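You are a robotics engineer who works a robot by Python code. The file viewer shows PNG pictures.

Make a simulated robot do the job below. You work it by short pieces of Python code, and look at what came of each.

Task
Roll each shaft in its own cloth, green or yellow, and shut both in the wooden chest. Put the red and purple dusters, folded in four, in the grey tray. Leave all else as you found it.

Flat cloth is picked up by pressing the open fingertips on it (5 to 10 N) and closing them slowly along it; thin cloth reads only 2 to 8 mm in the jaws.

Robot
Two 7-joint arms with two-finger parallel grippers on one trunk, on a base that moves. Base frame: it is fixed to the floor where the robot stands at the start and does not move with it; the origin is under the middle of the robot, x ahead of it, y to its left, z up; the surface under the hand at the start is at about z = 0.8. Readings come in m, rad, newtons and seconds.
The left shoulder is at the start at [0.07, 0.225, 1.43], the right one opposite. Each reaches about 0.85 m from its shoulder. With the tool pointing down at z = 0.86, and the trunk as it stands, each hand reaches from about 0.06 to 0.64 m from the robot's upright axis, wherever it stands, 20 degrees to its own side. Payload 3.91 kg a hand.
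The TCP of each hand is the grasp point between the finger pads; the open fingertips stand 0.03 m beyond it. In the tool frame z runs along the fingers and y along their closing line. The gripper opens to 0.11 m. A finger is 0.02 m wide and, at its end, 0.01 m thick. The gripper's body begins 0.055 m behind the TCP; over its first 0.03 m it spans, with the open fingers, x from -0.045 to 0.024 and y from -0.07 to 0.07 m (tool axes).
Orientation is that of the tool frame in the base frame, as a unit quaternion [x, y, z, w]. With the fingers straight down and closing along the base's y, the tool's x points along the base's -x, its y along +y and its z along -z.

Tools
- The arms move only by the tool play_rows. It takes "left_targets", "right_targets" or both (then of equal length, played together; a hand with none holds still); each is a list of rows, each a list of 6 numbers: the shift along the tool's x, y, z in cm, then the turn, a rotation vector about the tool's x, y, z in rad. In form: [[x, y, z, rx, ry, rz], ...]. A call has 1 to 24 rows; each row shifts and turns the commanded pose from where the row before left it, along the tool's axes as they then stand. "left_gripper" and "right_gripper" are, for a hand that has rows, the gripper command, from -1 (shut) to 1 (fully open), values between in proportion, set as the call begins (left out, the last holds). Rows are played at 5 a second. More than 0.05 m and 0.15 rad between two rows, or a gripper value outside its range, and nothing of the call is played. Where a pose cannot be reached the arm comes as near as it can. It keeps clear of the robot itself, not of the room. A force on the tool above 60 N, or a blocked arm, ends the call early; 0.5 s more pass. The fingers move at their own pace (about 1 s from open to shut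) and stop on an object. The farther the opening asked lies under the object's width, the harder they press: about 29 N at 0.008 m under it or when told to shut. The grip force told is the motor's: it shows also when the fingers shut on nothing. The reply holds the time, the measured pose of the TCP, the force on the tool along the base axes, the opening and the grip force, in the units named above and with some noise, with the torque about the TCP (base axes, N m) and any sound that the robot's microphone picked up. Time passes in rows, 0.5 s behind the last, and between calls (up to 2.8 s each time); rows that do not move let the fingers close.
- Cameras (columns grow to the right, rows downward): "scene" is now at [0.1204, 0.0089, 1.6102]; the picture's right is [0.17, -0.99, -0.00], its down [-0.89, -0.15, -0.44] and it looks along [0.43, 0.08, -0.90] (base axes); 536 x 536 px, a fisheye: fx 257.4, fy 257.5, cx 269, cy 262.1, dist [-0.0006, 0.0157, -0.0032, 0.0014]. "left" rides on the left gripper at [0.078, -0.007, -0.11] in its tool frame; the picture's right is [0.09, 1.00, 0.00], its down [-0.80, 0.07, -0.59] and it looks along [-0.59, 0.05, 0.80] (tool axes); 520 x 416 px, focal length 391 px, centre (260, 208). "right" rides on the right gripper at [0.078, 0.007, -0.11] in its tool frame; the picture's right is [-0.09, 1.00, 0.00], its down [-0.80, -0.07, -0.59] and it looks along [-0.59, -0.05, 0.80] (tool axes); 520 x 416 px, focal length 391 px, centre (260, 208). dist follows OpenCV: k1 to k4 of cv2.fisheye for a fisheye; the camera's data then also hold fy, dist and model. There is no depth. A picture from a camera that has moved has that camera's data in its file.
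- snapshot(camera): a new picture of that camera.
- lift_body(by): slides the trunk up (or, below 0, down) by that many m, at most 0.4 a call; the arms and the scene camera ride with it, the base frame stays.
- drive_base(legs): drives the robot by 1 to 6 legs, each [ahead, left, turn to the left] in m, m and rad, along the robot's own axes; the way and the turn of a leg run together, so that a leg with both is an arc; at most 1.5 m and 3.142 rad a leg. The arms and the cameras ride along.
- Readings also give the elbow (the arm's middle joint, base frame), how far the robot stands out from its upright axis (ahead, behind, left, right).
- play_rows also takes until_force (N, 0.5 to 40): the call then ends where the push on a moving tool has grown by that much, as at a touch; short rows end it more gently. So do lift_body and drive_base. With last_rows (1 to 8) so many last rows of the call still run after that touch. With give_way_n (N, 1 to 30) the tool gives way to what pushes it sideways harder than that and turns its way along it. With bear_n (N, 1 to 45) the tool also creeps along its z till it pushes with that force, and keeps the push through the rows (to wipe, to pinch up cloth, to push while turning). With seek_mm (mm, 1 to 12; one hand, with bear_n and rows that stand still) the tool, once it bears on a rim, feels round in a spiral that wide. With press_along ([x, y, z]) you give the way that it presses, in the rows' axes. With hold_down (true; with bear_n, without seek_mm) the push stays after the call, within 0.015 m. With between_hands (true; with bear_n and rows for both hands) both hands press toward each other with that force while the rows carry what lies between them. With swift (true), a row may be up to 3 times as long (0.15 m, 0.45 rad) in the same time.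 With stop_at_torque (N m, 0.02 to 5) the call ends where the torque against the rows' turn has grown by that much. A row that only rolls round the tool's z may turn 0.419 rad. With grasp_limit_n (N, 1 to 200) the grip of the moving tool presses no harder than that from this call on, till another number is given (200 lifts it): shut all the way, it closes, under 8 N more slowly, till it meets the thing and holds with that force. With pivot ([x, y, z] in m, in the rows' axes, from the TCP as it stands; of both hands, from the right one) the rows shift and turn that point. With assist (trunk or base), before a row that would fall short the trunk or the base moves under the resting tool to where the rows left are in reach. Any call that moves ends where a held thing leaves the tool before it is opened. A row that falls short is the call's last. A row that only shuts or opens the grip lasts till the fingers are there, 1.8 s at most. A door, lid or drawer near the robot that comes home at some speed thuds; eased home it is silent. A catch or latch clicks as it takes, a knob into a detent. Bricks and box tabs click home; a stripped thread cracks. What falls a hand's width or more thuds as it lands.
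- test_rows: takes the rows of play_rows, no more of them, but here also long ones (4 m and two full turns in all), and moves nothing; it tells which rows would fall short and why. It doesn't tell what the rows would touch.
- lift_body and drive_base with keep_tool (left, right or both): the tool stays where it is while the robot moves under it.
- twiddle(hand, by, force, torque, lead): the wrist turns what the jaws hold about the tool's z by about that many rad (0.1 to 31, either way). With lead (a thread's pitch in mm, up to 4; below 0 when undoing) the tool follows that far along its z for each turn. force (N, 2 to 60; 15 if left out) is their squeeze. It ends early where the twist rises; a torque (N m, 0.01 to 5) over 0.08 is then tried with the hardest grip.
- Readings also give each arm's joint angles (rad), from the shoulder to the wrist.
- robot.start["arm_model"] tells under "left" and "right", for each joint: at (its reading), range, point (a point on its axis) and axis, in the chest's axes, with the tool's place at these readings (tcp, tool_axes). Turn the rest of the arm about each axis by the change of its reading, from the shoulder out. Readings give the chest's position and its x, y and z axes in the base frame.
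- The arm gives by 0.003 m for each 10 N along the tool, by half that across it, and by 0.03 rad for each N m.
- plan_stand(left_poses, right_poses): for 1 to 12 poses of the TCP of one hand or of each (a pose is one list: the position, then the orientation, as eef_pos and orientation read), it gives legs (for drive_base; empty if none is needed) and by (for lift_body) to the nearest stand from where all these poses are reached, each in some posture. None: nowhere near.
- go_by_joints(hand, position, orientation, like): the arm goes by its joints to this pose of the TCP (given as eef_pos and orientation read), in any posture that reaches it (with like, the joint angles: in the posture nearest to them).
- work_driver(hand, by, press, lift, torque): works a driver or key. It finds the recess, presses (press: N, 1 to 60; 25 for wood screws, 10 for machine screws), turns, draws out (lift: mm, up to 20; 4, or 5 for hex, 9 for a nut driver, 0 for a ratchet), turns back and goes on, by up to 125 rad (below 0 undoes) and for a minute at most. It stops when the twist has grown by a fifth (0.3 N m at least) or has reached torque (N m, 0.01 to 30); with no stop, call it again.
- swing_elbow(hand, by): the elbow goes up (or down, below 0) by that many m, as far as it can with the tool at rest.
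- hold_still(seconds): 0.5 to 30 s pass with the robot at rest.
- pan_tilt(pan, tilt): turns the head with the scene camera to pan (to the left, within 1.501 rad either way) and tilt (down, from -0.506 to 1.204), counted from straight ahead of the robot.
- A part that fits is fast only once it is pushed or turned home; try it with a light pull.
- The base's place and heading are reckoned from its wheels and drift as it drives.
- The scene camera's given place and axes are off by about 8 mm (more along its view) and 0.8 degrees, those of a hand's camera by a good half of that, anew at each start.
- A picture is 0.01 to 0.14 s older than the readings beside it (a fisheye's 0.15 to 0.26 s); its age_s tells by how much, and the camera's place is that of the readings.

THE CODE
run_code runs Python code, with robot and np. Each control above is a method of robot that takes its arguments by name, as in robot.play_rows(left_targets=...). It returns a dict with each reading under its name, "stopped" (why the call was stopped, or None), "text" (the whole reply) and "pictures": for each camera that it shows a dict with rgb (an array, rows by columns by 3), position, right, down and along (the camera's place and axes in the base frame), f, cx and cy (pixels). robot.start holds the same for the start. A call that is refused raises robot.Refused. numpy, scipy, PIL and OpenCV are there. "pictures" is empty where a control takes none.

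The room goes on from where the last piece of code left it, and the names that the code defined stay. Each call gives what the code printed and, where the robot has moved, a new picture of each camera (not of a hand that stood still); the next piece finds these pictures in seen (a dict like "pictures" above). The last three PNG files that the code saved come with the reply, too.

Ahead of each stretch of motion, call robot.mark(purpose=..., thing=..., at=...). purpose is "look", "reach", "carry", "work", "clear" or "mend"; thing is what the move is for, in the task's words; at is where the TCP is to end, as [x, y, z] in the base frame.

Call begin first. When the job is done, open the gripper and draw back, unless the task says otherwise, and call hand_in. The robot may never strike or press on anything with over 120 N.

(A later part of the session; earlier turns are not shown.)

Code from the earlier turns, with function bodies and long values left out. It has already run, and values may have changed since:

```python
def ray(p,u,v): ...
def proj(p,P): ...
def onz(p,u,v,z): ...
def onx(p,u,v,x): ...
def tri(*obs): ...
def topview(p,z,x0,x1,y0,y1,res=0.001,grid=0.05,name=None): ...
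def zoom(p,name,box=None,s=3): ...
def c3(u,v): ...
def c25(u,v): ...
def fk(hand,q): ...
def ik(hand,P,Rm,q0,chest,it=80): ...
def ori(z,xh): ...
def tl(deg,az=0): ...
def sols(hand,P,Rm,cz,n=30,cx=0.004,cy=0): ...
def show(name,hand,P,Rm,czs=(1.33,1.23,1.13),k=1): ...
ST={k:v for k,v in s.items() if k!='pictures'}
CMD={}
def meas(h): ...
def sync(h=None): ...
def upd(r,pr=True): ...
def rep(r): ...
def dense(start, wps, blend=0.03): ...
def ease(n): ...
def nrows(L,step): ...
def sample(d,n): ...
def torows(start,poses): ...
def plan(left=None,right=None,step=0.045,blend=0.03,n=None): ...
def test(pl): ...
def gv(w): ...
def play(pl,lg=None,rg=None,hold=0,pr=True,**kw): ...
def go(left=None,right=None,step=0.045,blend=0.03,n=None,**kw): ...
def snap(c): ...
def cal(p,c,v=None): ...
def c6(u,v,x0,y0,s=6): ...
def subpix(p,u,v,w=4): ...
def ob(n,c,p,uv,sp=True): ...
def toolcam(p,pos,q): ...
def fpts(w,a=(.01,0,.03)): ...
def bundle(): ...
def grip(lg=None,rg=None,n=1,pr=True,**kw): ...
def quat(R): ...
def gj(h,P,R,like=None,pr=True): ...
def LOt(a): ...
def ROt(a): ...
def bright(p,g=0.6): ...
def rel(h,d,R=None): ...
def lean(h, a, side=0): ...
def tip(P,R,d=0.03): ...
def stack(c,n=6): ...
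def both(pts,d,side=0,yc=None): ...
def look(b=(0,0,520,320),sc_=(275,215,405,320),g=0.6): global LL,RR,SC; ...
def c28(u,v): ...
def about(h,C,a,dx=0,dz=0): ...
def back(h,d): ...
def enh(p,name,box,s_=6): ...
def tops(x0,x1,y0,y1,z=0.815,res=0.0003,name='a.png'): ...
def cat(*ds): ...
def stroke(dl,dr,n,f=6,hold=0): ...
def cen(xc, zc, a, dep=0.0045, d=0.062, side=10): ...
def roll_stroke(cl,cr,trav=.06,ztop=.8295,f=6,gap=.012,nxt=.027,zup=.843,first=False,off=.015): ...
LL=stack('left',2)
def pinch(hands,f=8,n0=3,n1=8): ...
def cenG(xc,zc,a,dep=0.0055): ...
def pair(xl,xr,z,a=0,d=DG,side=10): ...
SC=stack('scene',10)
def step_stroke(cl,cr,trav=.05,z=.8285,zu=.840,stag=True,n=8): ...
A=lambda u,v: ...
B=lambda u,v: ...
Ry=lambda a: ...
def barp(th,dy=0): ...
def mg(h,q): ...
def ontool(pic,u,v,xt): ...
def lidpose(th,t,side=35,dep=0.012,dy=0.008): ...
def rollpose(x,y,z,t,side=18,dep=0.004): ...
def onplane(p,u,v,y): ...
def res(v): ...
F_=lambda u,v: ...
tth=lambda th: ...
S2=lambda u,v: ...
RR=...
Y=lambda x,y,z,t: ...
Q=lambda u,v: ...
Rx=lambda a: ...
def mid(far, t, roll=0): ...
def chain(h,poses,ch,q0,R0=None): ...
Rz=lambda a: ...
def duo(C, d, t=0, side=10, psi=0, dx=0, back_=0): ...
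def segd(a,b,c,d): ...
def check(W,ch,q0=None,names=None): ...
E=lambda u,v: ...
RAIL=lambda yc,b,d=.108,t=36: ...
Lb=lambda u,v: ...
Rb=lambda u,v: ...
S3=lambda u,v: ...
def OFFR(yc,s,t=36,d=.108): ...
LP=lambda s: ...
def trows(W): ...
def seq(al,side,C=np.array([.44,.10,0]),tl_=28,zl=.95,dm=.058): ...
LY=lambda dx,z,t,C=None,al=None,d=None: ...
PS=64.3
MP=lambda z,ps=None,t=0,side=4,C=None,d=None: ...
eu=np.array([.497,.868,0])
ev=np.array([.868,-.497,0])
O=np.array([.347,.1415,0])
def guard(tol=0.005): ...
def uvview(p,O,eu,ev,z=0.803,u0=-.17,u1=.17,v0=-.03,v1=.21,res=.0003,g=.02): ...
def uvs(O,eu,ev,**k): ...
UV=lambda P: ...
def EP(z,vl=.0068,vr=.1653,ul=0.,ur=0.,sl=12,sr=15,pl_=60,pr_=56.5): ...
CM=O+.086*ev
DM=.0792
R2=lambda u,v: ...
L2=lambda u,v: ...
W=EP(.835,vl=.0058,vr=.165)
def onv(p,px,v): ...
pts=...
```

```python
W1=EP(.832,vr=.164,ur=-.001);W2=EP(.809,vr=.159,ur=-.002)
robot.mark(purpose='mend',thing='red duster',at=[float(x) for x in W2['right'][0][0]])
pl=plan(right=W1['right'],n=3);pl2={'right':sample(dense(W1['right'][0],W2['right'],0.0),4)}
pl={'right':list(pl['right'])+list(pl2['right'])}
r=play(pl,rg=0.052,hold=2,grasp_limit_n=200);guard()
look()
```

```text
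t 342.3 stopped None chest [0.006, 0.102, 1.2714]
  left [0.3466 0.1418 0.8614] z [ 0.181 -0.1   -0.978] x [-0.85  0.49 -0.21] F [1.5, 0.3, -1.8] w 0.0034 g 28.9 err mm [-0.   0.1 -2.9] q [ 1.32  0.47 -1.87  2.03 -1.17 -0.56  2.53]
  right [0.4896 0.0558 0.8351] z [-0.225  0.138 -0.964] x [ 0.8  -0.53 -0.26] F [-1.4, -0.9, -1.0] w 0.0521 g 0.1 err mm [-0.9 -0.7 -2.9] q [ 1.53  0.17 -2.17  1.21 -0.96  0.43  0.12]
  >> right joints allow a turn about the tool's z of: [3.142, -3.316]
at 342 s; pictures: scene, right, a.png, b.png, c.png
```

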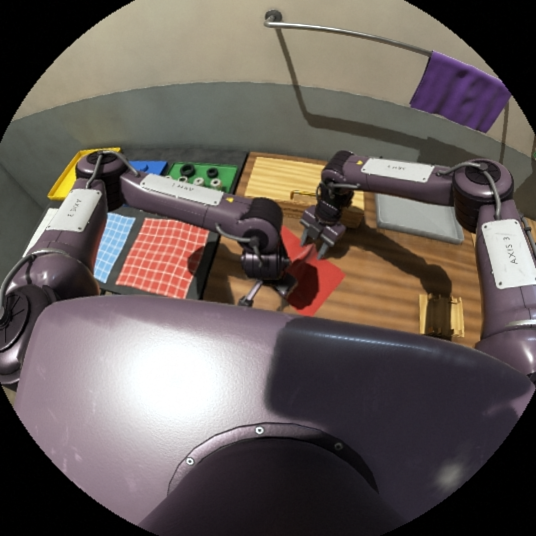

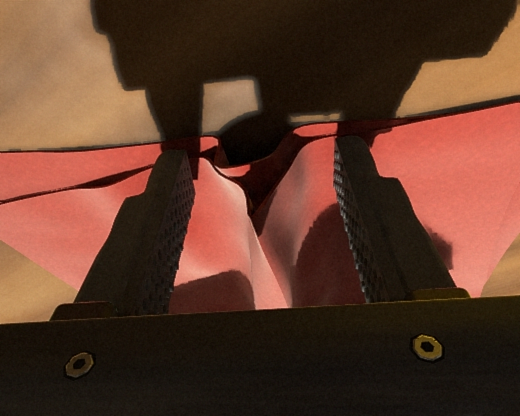

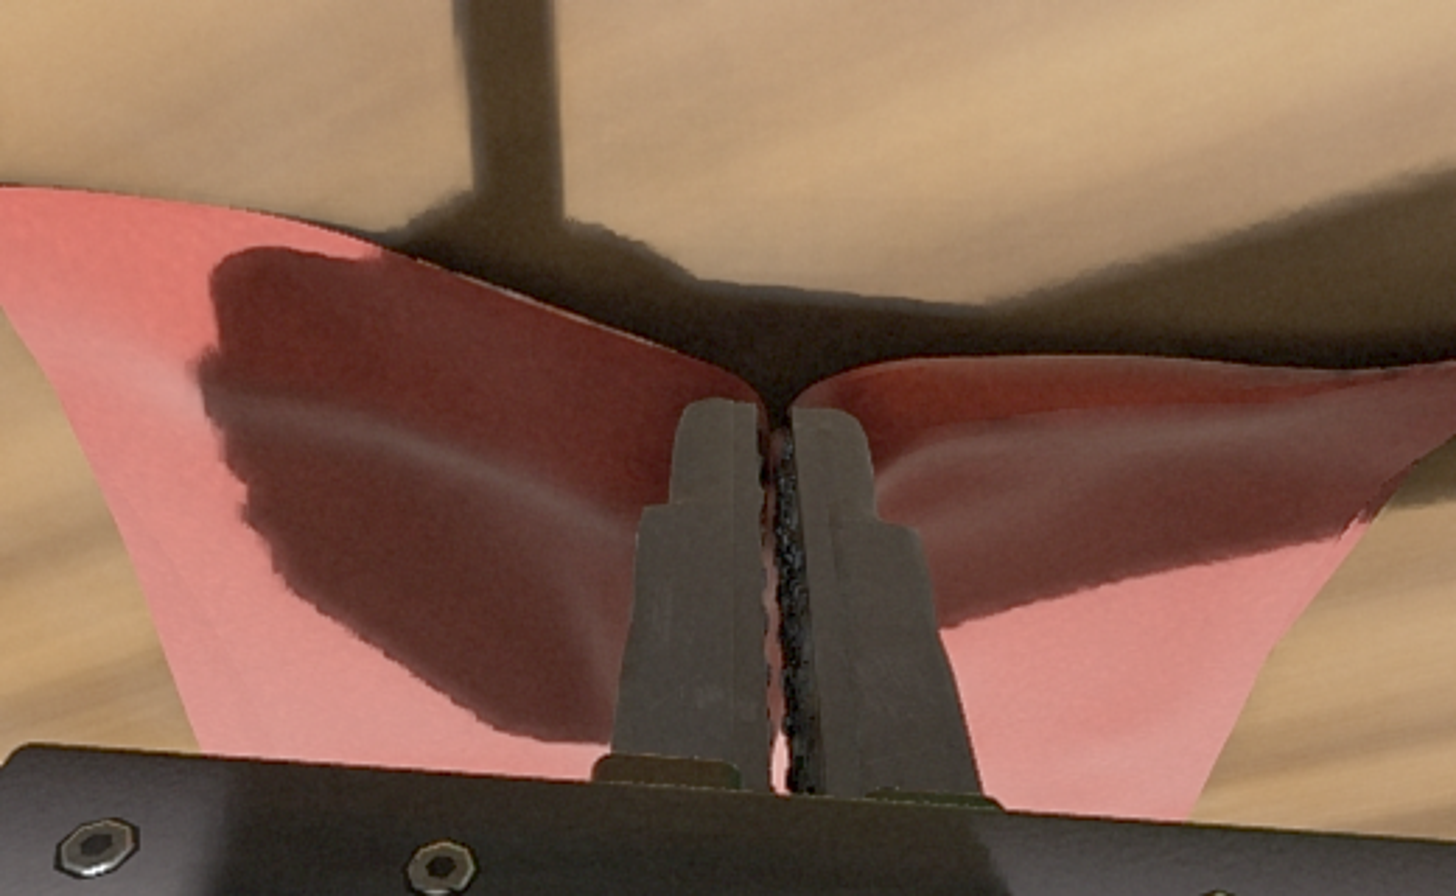

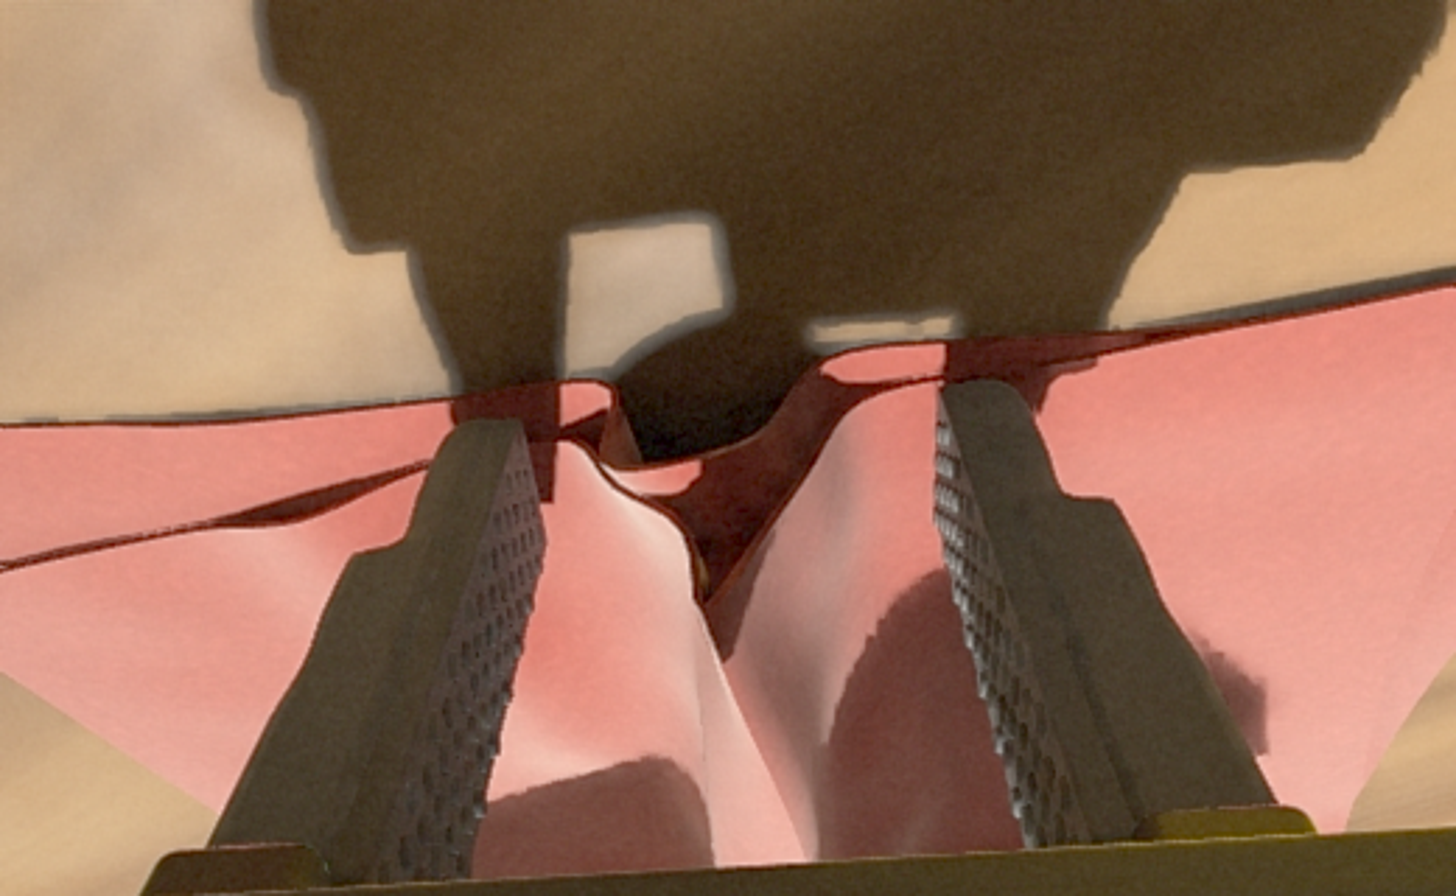

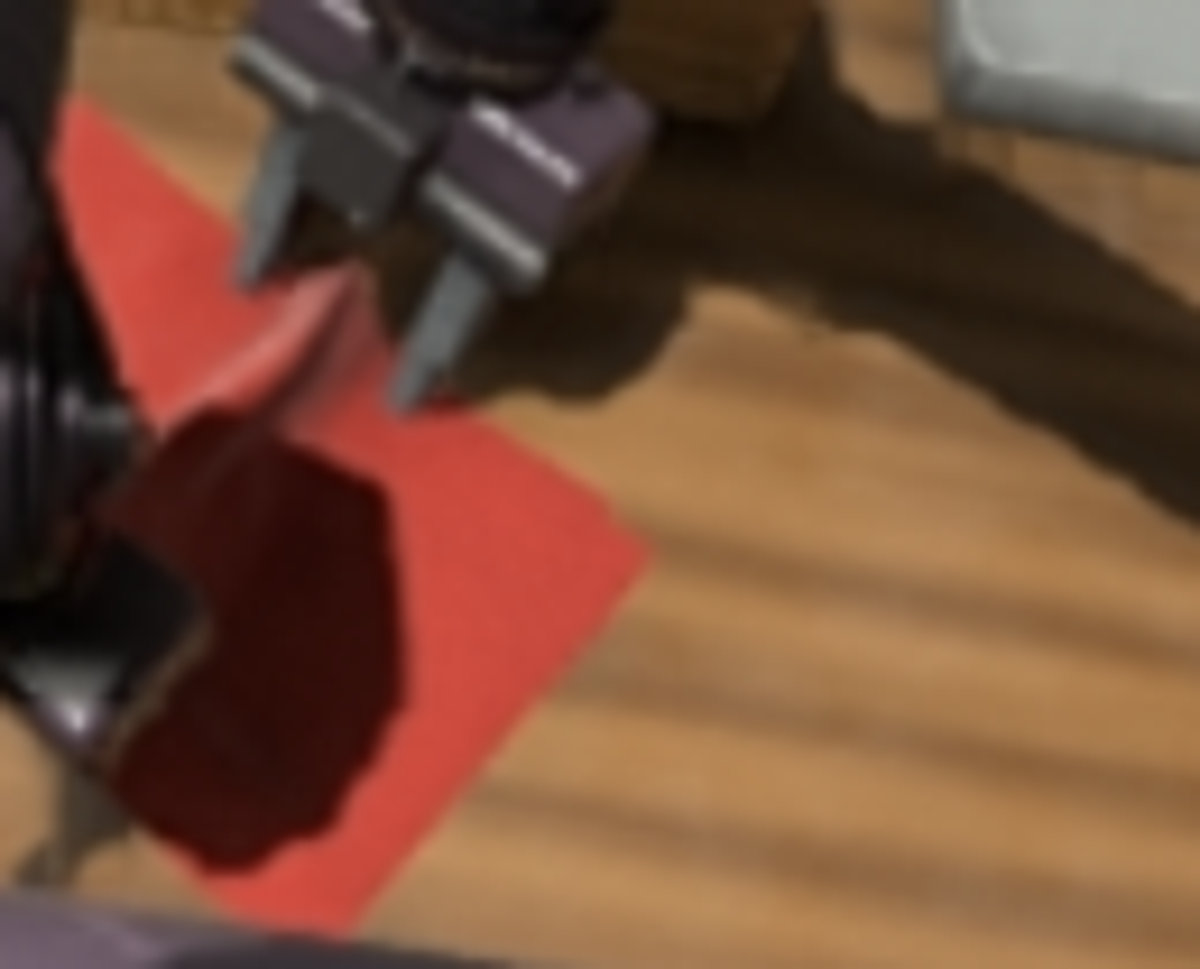

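```python
robot.mark(purpose='reach',thing='red duster',at=[float(x) for x in CMD['right'][0]])
r=grip(rg=0.0,n=7,grasp_limit_n=25)
look()
```

```text
t 345.6 stopped None chest [0.0059, 0.102, 1.2714]
  left [0.3466 0.1418 0.8614] z [ 0.181 -0.1   -0.978] x [-0.85  0.49 -0.21] F [1.3, 0.4, -1.8] w 0.0034 g 29.4 err mm [-0.   0.1 -2.9] q [ 1.32  0.47 -1.87  2.03 -1.17 -0.56  2.53]
  right [0.4903 0.0559 0.8349] z [-0.223  0.14  -0.965] x [ 0.8  -0.53 -0.26] F [-1.1, 1.2, 0.4] w 0.0042 g 28.1 err mm [-0.2 -0.6 -3.1] q [ 1.53  0.17 -2.17  1.21 -0.96  0.43  0.12]
  >> right joints allow a turn about the tool's z of: [3.142, -3.316]
at 346 s; pictures: scene, right, a.png, b.png, c.png
```

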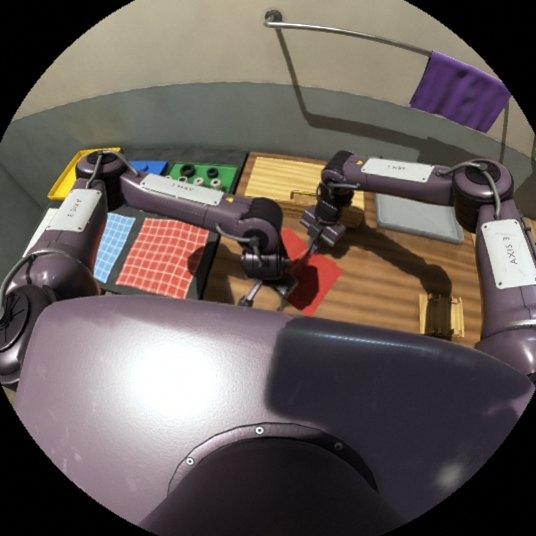

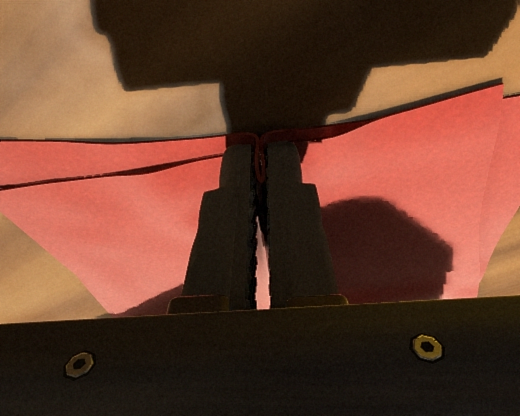

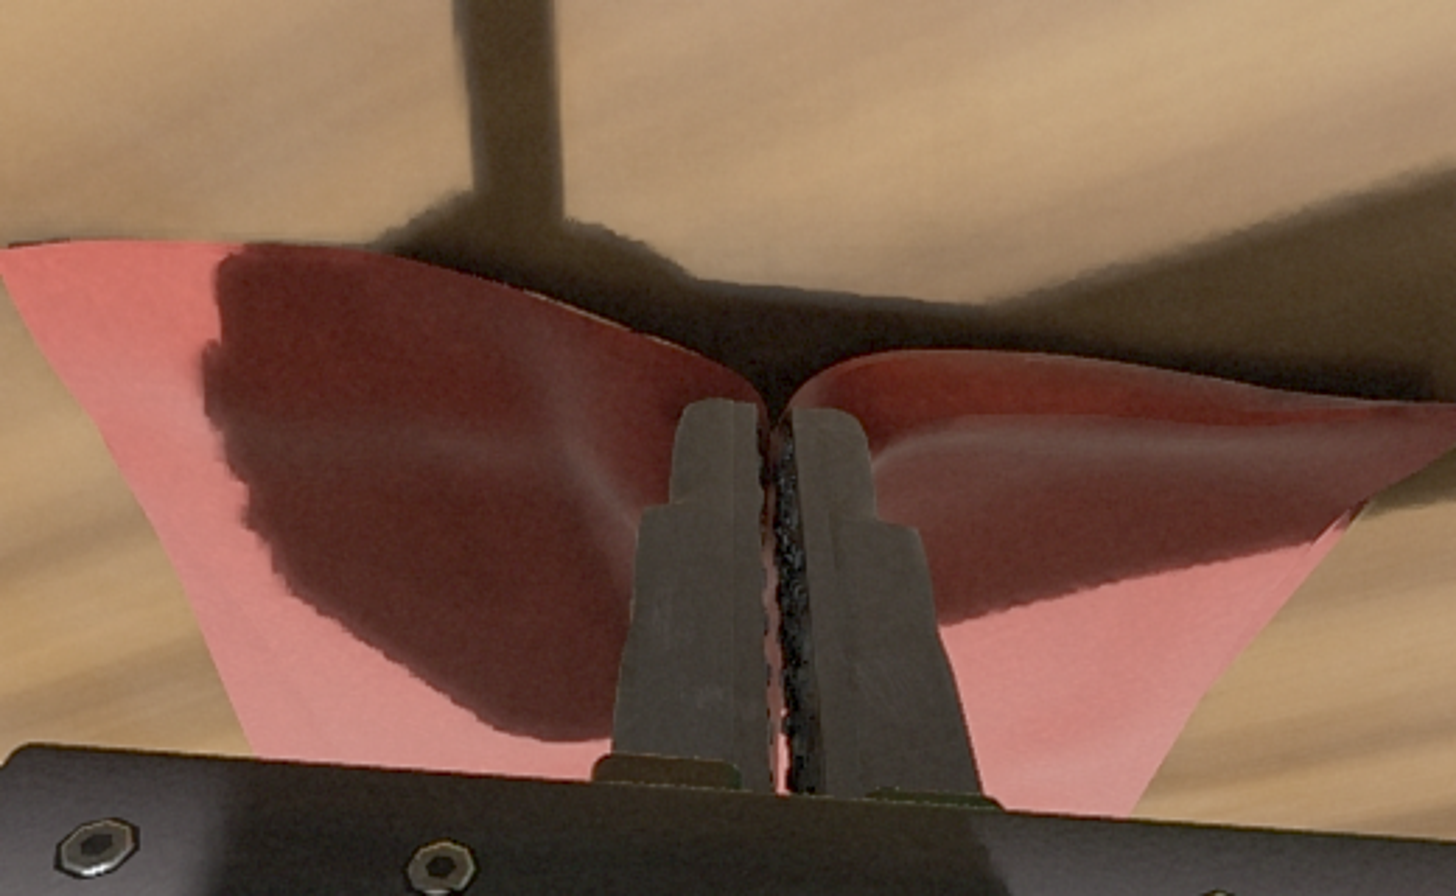

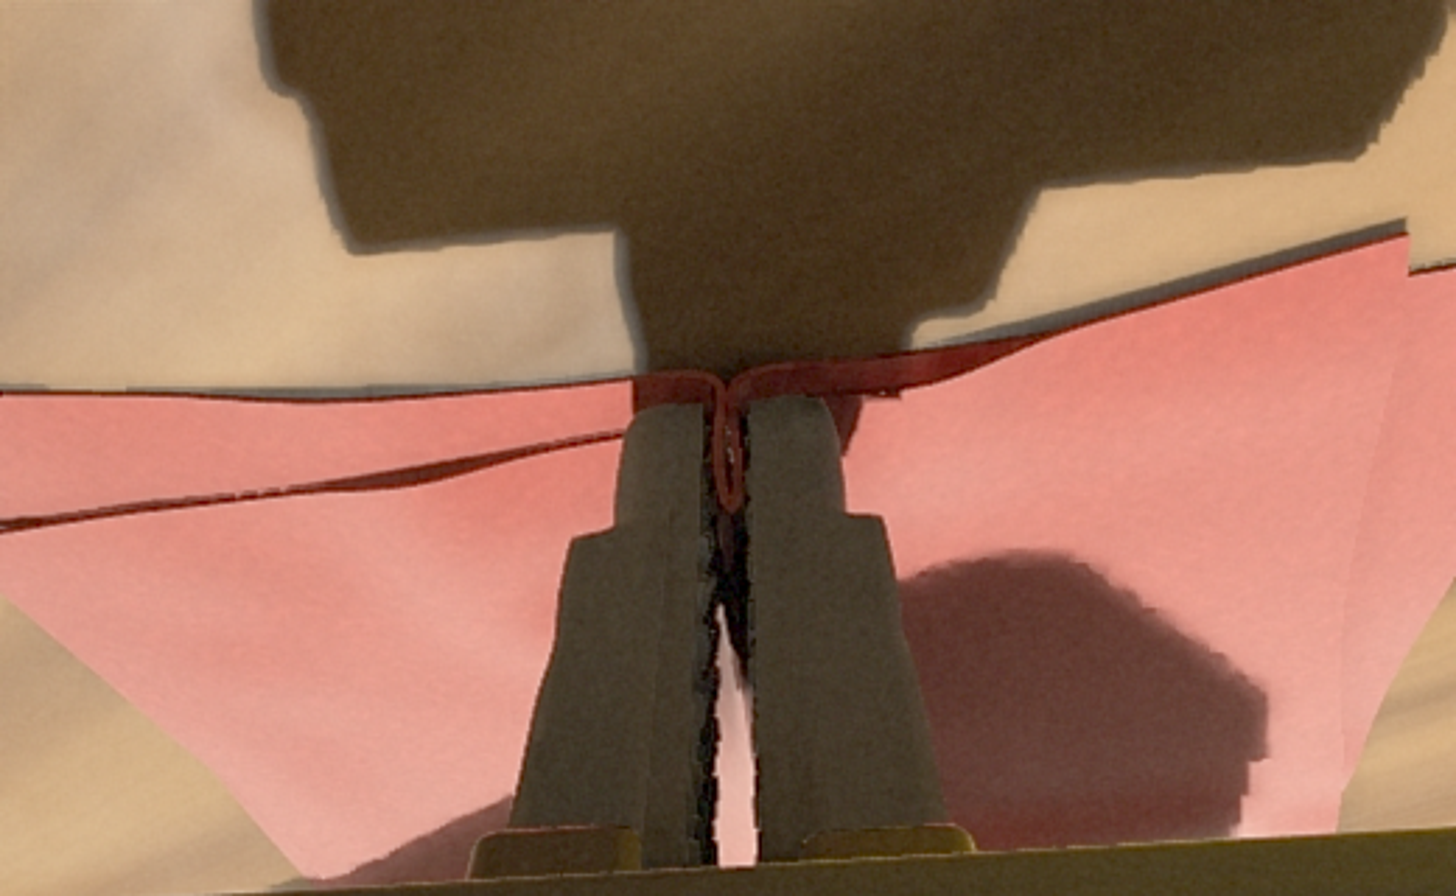

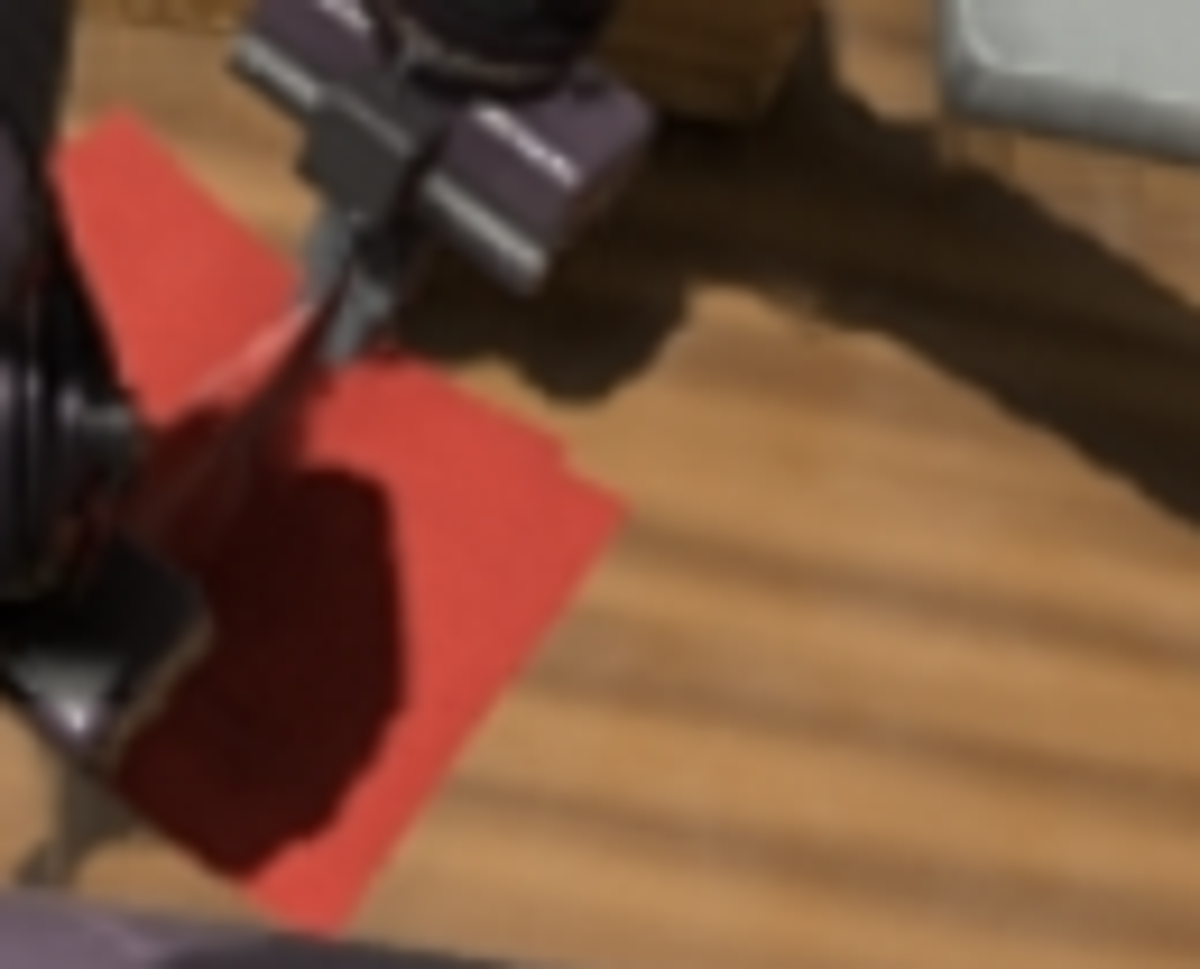

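```python
def dzr(W,dz): return dict(left=[(W['left'][0][0]+[0,0,dz/2],W['left'][0][1])],right=[(W['right'][0][0]-[0,0,dz/2],W['right'][0][1])])
DM=.0768;CM=O+.0825*ev
Wl=cat(dzr(EP(.885,vl=.0058,vr=.1592),.012),dzr(MP(.955,52,side=11),.012),dzr(MP(.99,25,8,9,C=CM+[.03,0,0]),.012),dzr(MP(1.0,0,20,8,C=CM+[.08,0,0]),.012))
pl=plan(**Wl,step=.025)
print(len(pl['left']))
r=test(pl);print(r['text'][:600])
for a,b in zip(pl['left'],pl['right']):
    ta=a[0]+.03*a[1][:,2];tb=b[0]+.03*b[1][:,2];print(np.round(ta,3),np.round(tb,3),round(np.linalg.norm(ta-tb),4))
```

```text
22
test: every row is in reach
every row is in reach
[0.352 0.139 0.841] [0.484 0.061 0.815] 0.1554
[0.352 0.139 0.853] [0.484 0.061 0.827] 0.1554
[0.352 0.139 0.871] [0.485 0.062 0.846] 0.1553
[0.353 0.14  0.894] [0.484 0.062 0.871] 0.1549
[0.354 0.142 0.918] [0.484 0.06  0.895] 0.1547
[0.357 0.145 0.94 ] [0.482 0.057 0.919] 0.1543
[0.361 0.148 0.957] [0.48  0.054 0.939] 0.1531
[0.368 0.152 0.967] [0.479 0.051 0.952] 0.1511
[0.376 0.155 0.972] [0.48  0.048 0.958] 0.1496
[0.384 0.158 0.977] [0.48  0.044 0.963] 0.149
[0.393 0.161 0.982] [0.48  0.041 0.969] 0.1491
[0.401 0.164 0.987] [0.48  0.038 0.974] 0.1501
[0.41  0.168 0.992] [0.481 0.034 0.979] 0.1515
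[0.42  0.17  0.995] [0.482 0.032 0.983] 0.1521
[0.431 0.172 0.998] [0.484 0.03  0.985] 0.1515
[0.444 0.173 0.999] [0.487 0.029 0.987] 0.1505
[0.456 0.174 1.001] [0.489 0.028 0.988] 0.1501
[0.468 0.175 1.002] [0.492 0.027 0.99 ] 0.1504
[0.48  0.176 1.004] [0.495 0.026 0.992] 0.1514
[0.49  0.177 1.005] [0.497 0.025 0.993] 0.1525
[0.496 0.177 1.006] [0.498 0.024 0.994] 0.1535
[0.499 0.177 1.006] [0.499 0.024 0.994] 0.1541
at 346 s; pictures: scene
```

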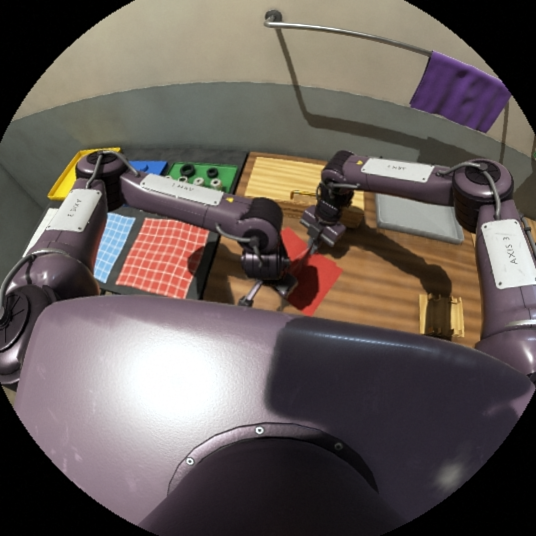

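```python
robot.mark(purpose='work',thing='red duster',at=[float(x) for x in pl['right'][-1][0]])
r=play(pl,hold=1);guard()
look(sc_=(240,150,400,290))
```

```text
t 350.7 stopped None chest [0.0058, 0.1017, 1.2718]
  left [0.4884 0.1809 1.0309] z [ 0.336 -0.136 -0.932] x [ 0.05  0.99 -0.13] F [-0.3, -0.1, -0.7] w 0.0033 g 29.2 err mm [-0.  -0.6 -3. ] q [ 1.88  0.62 -1.89  2.   -1.13 -0.14  1.34]
  right [0.4882 0.0195 1.0189] z [ 0.335  0.132 -0.933] x [ 0.05 -0.99 -0.12] F [-2.4, -1.0, -0.9] w 0.0042 g 28.0 err mm [-0.2 -0.  -3. ] q [ 1.84  0.62 -1.89  1.99 -1.13 -0.17  1.32]
  >> left joints allow a turn about the tool's z of: [4.538, -1.745] | right joints allow a turn about the tool's z of: [1.745, -4.538]
at 351 s; pictures: scene, right, left, a.png, b.png, c.png
```

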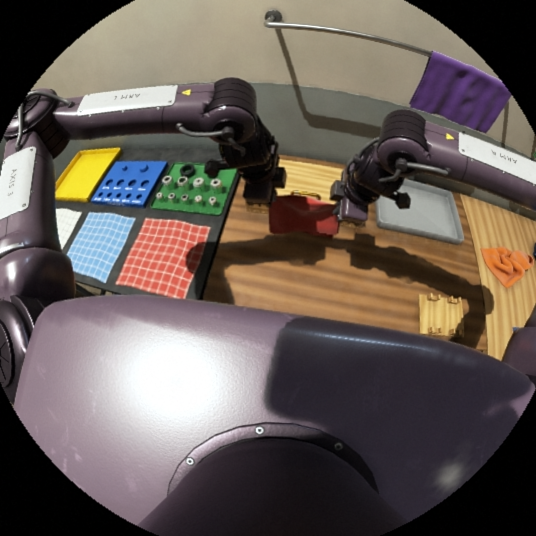

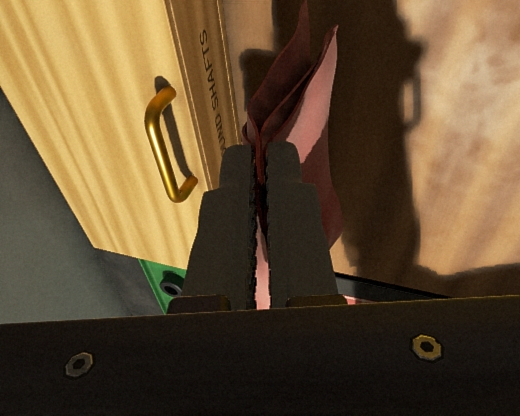

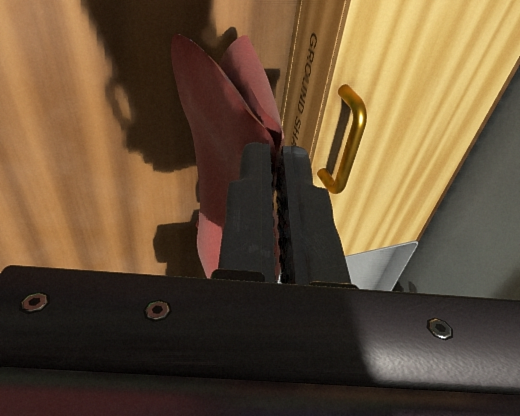

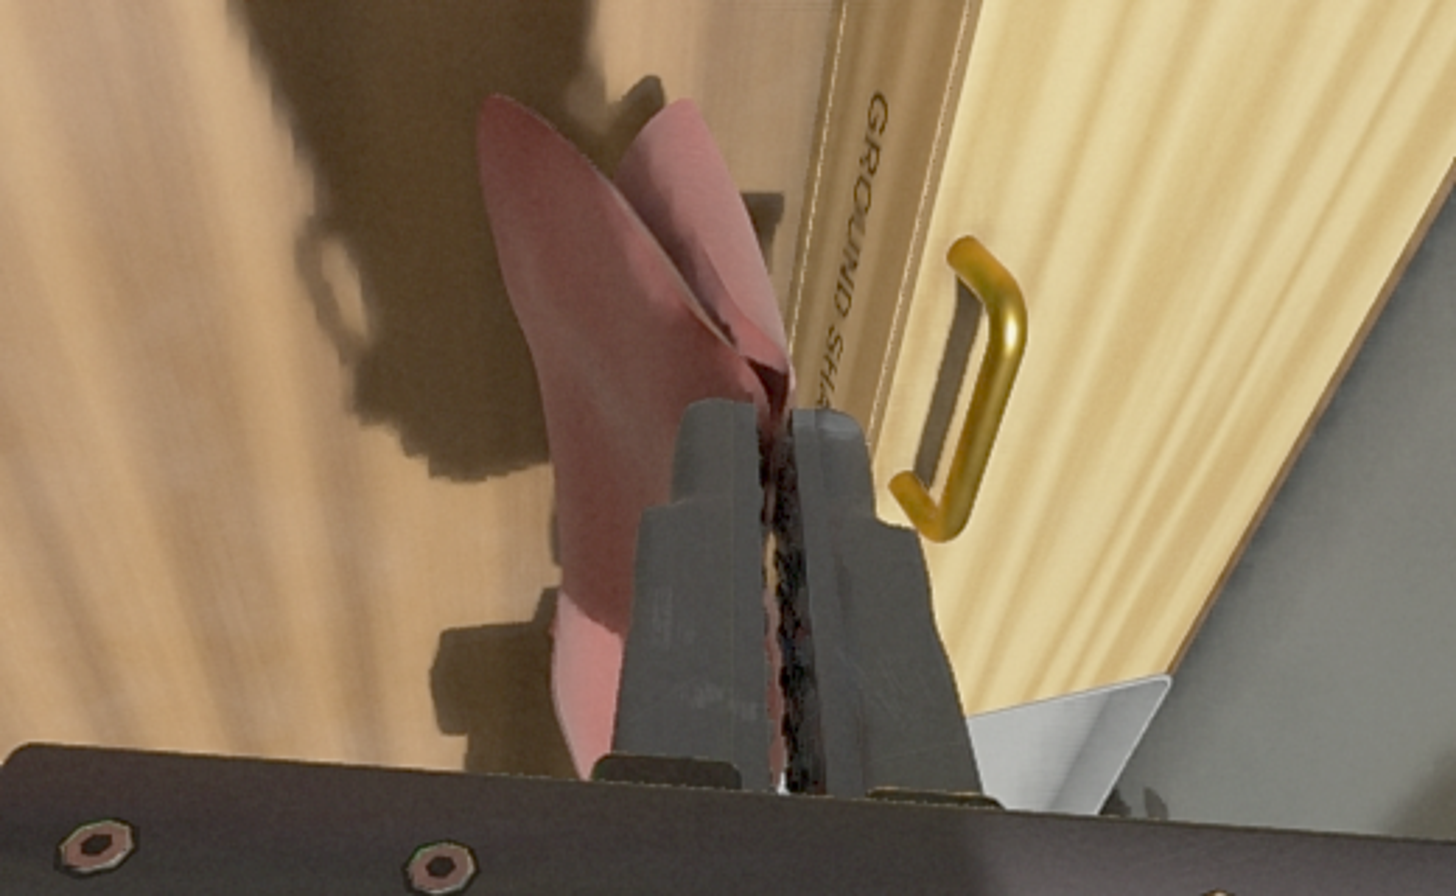

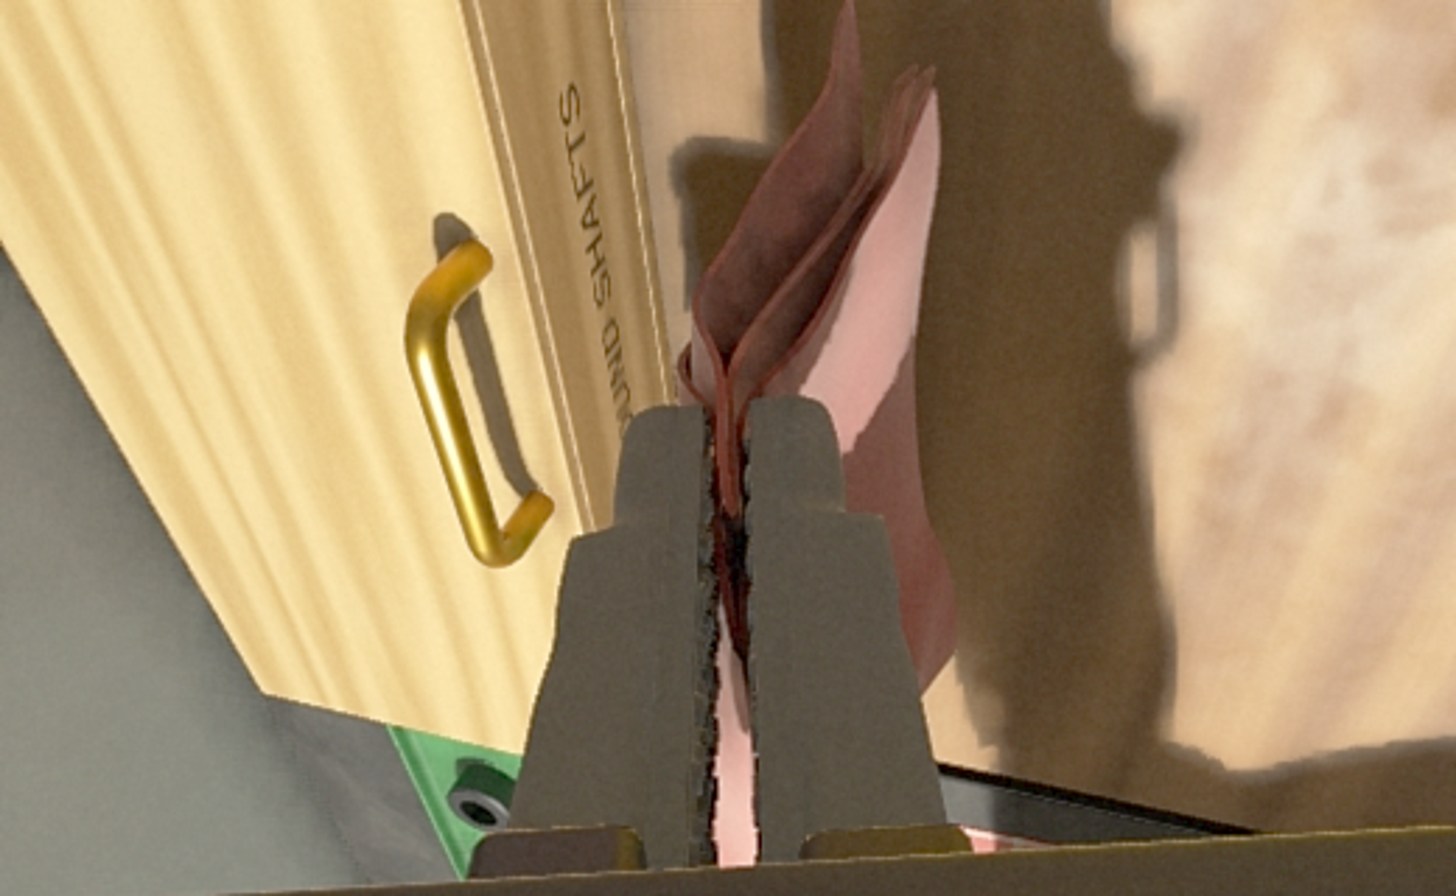

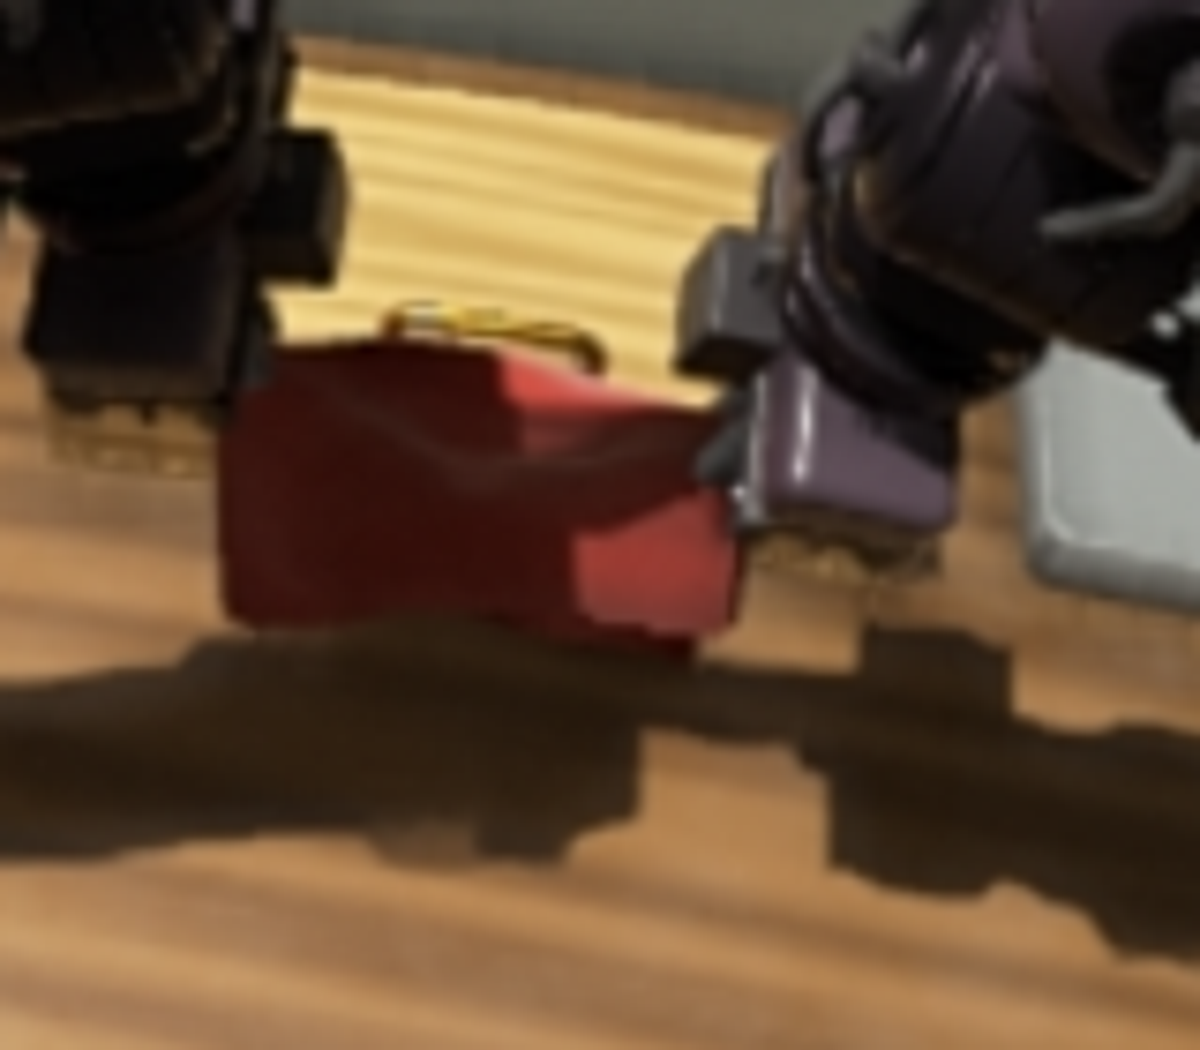

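```python
def ony(p,u,v,y):
    o,d=ray(p,u,v);return o+d*(y-o[1])/d[1]
for px in[(495,97),(690,100)]: print('L',[np.round(ony(LL,px[0]/2.8,px[1]/2.8,y),3) for y in(.17,.18)])
for px in[(852,-5),(915,65),(935,85)]: print('R',[np.round(ony(RR,px[0]/2.8,px[1]/2.8,y),3) for y in(.01,.02)])
for px in[(235,625),(730,630),(690,660)]: print('S',[np.round(onx(SC,240+px[0]/7.5,150+px[1]/7.5,x),3) for x in(.48,.50)])
TR=lambda x,z,t,yc,side=6,d=.080,dz=.012:dzr(duo([x,yc,z],d,t,side),dz)
off=.392
W=cat(TR(.64,1.0,30,-.37+off),TR(.80,.975,40,-.372+off),TR(.808,.93,42,-.372+off),TR(.78,.88,42,-.372+off),TR(.72,.84,42,-.372+off),TR(.685,.82,42,-.372+off,dz=.004))
print(trows(W))
```

```text
L [array([0.488, 0.17 , 0.845]), array([0.484, 0.18 , 0.872])]
L [array([0.536, 0.17 , 0.851]), array([0.527, 0.18 , 0.877])]
R [array([0.52 , 0.01 , 0.838]), array([0.529, 0.02 , 0.804])]
R [array([0.497, 0.01 , 0.879]), array([0.503, 0.02 , 0.851])]
R [array([0.492, 0.01 , 0.889]), array([0.496, 0.02 , 0.862])]
S [array([0.48 , 0.176, 0.873]), array([0.5  , 0.18 , 0.841])]
S [array([0.48 , 0.009, 0.919]), array([0.5  , 0.003, 0.889])]
S [array([0.48 , 0.018, 0.897]), array([0.5  , 0.013, 0.866])]
every row is in reach
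at 351 s; pictures: scene
```

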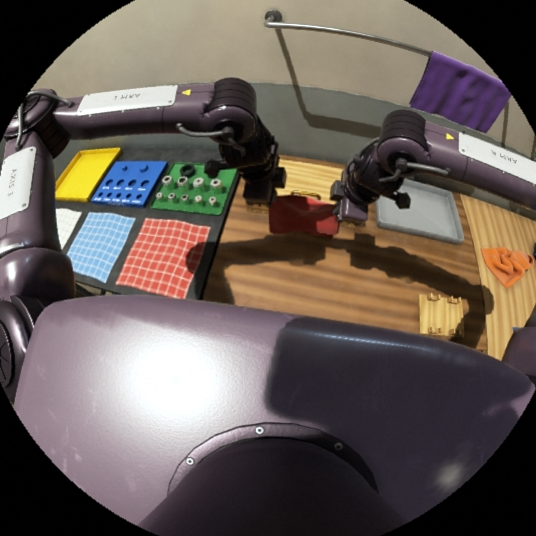

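```python
robot.mark(purpose='carry',thing='red duster',at=[0.488,-0.372,1.019])
r=upd(robot.drive_base(legs=[[0.0,-0.392,0.0]]));sync()
print([l for l in r['text'].split('\n') if 'robot x' in l])
look(sc_=(240,130,400,290))
```

```text
t 354.1 stopped None chest [0.007, -0.2972, 1.2718]
  left [ 0.4888 -0.2132  1.0308] z [ 0.337 -0.134 -0.932] x [ 0.04  0.99 -0.13] F [2.1, -1.9, -0.4] w 0.0033 g 29.2 err mm [   0.4 -394.7   -3.1] q [ 1.88  0.62 -1.89  2.   -1.13 -0.14  1.34]
  right [ 0.4899 -0.3749  1.0195] z [ 0.33   0.137 -0.934] x [ 0.05 -0.99 -0.13] F [-0.4, 0.3, -0.1] w 0.0042 g 28.7 err mm [   1.5 -394.4   -2.4] q [ 1.84  0.62 -1.89  1.99 -1.13 -0.17  1.32]
['robot x, y, heading: [0.0015, -0.2972, 0.014]']
at 354 s; pictures: scene, right, left, a.png, b.png, c.png
```

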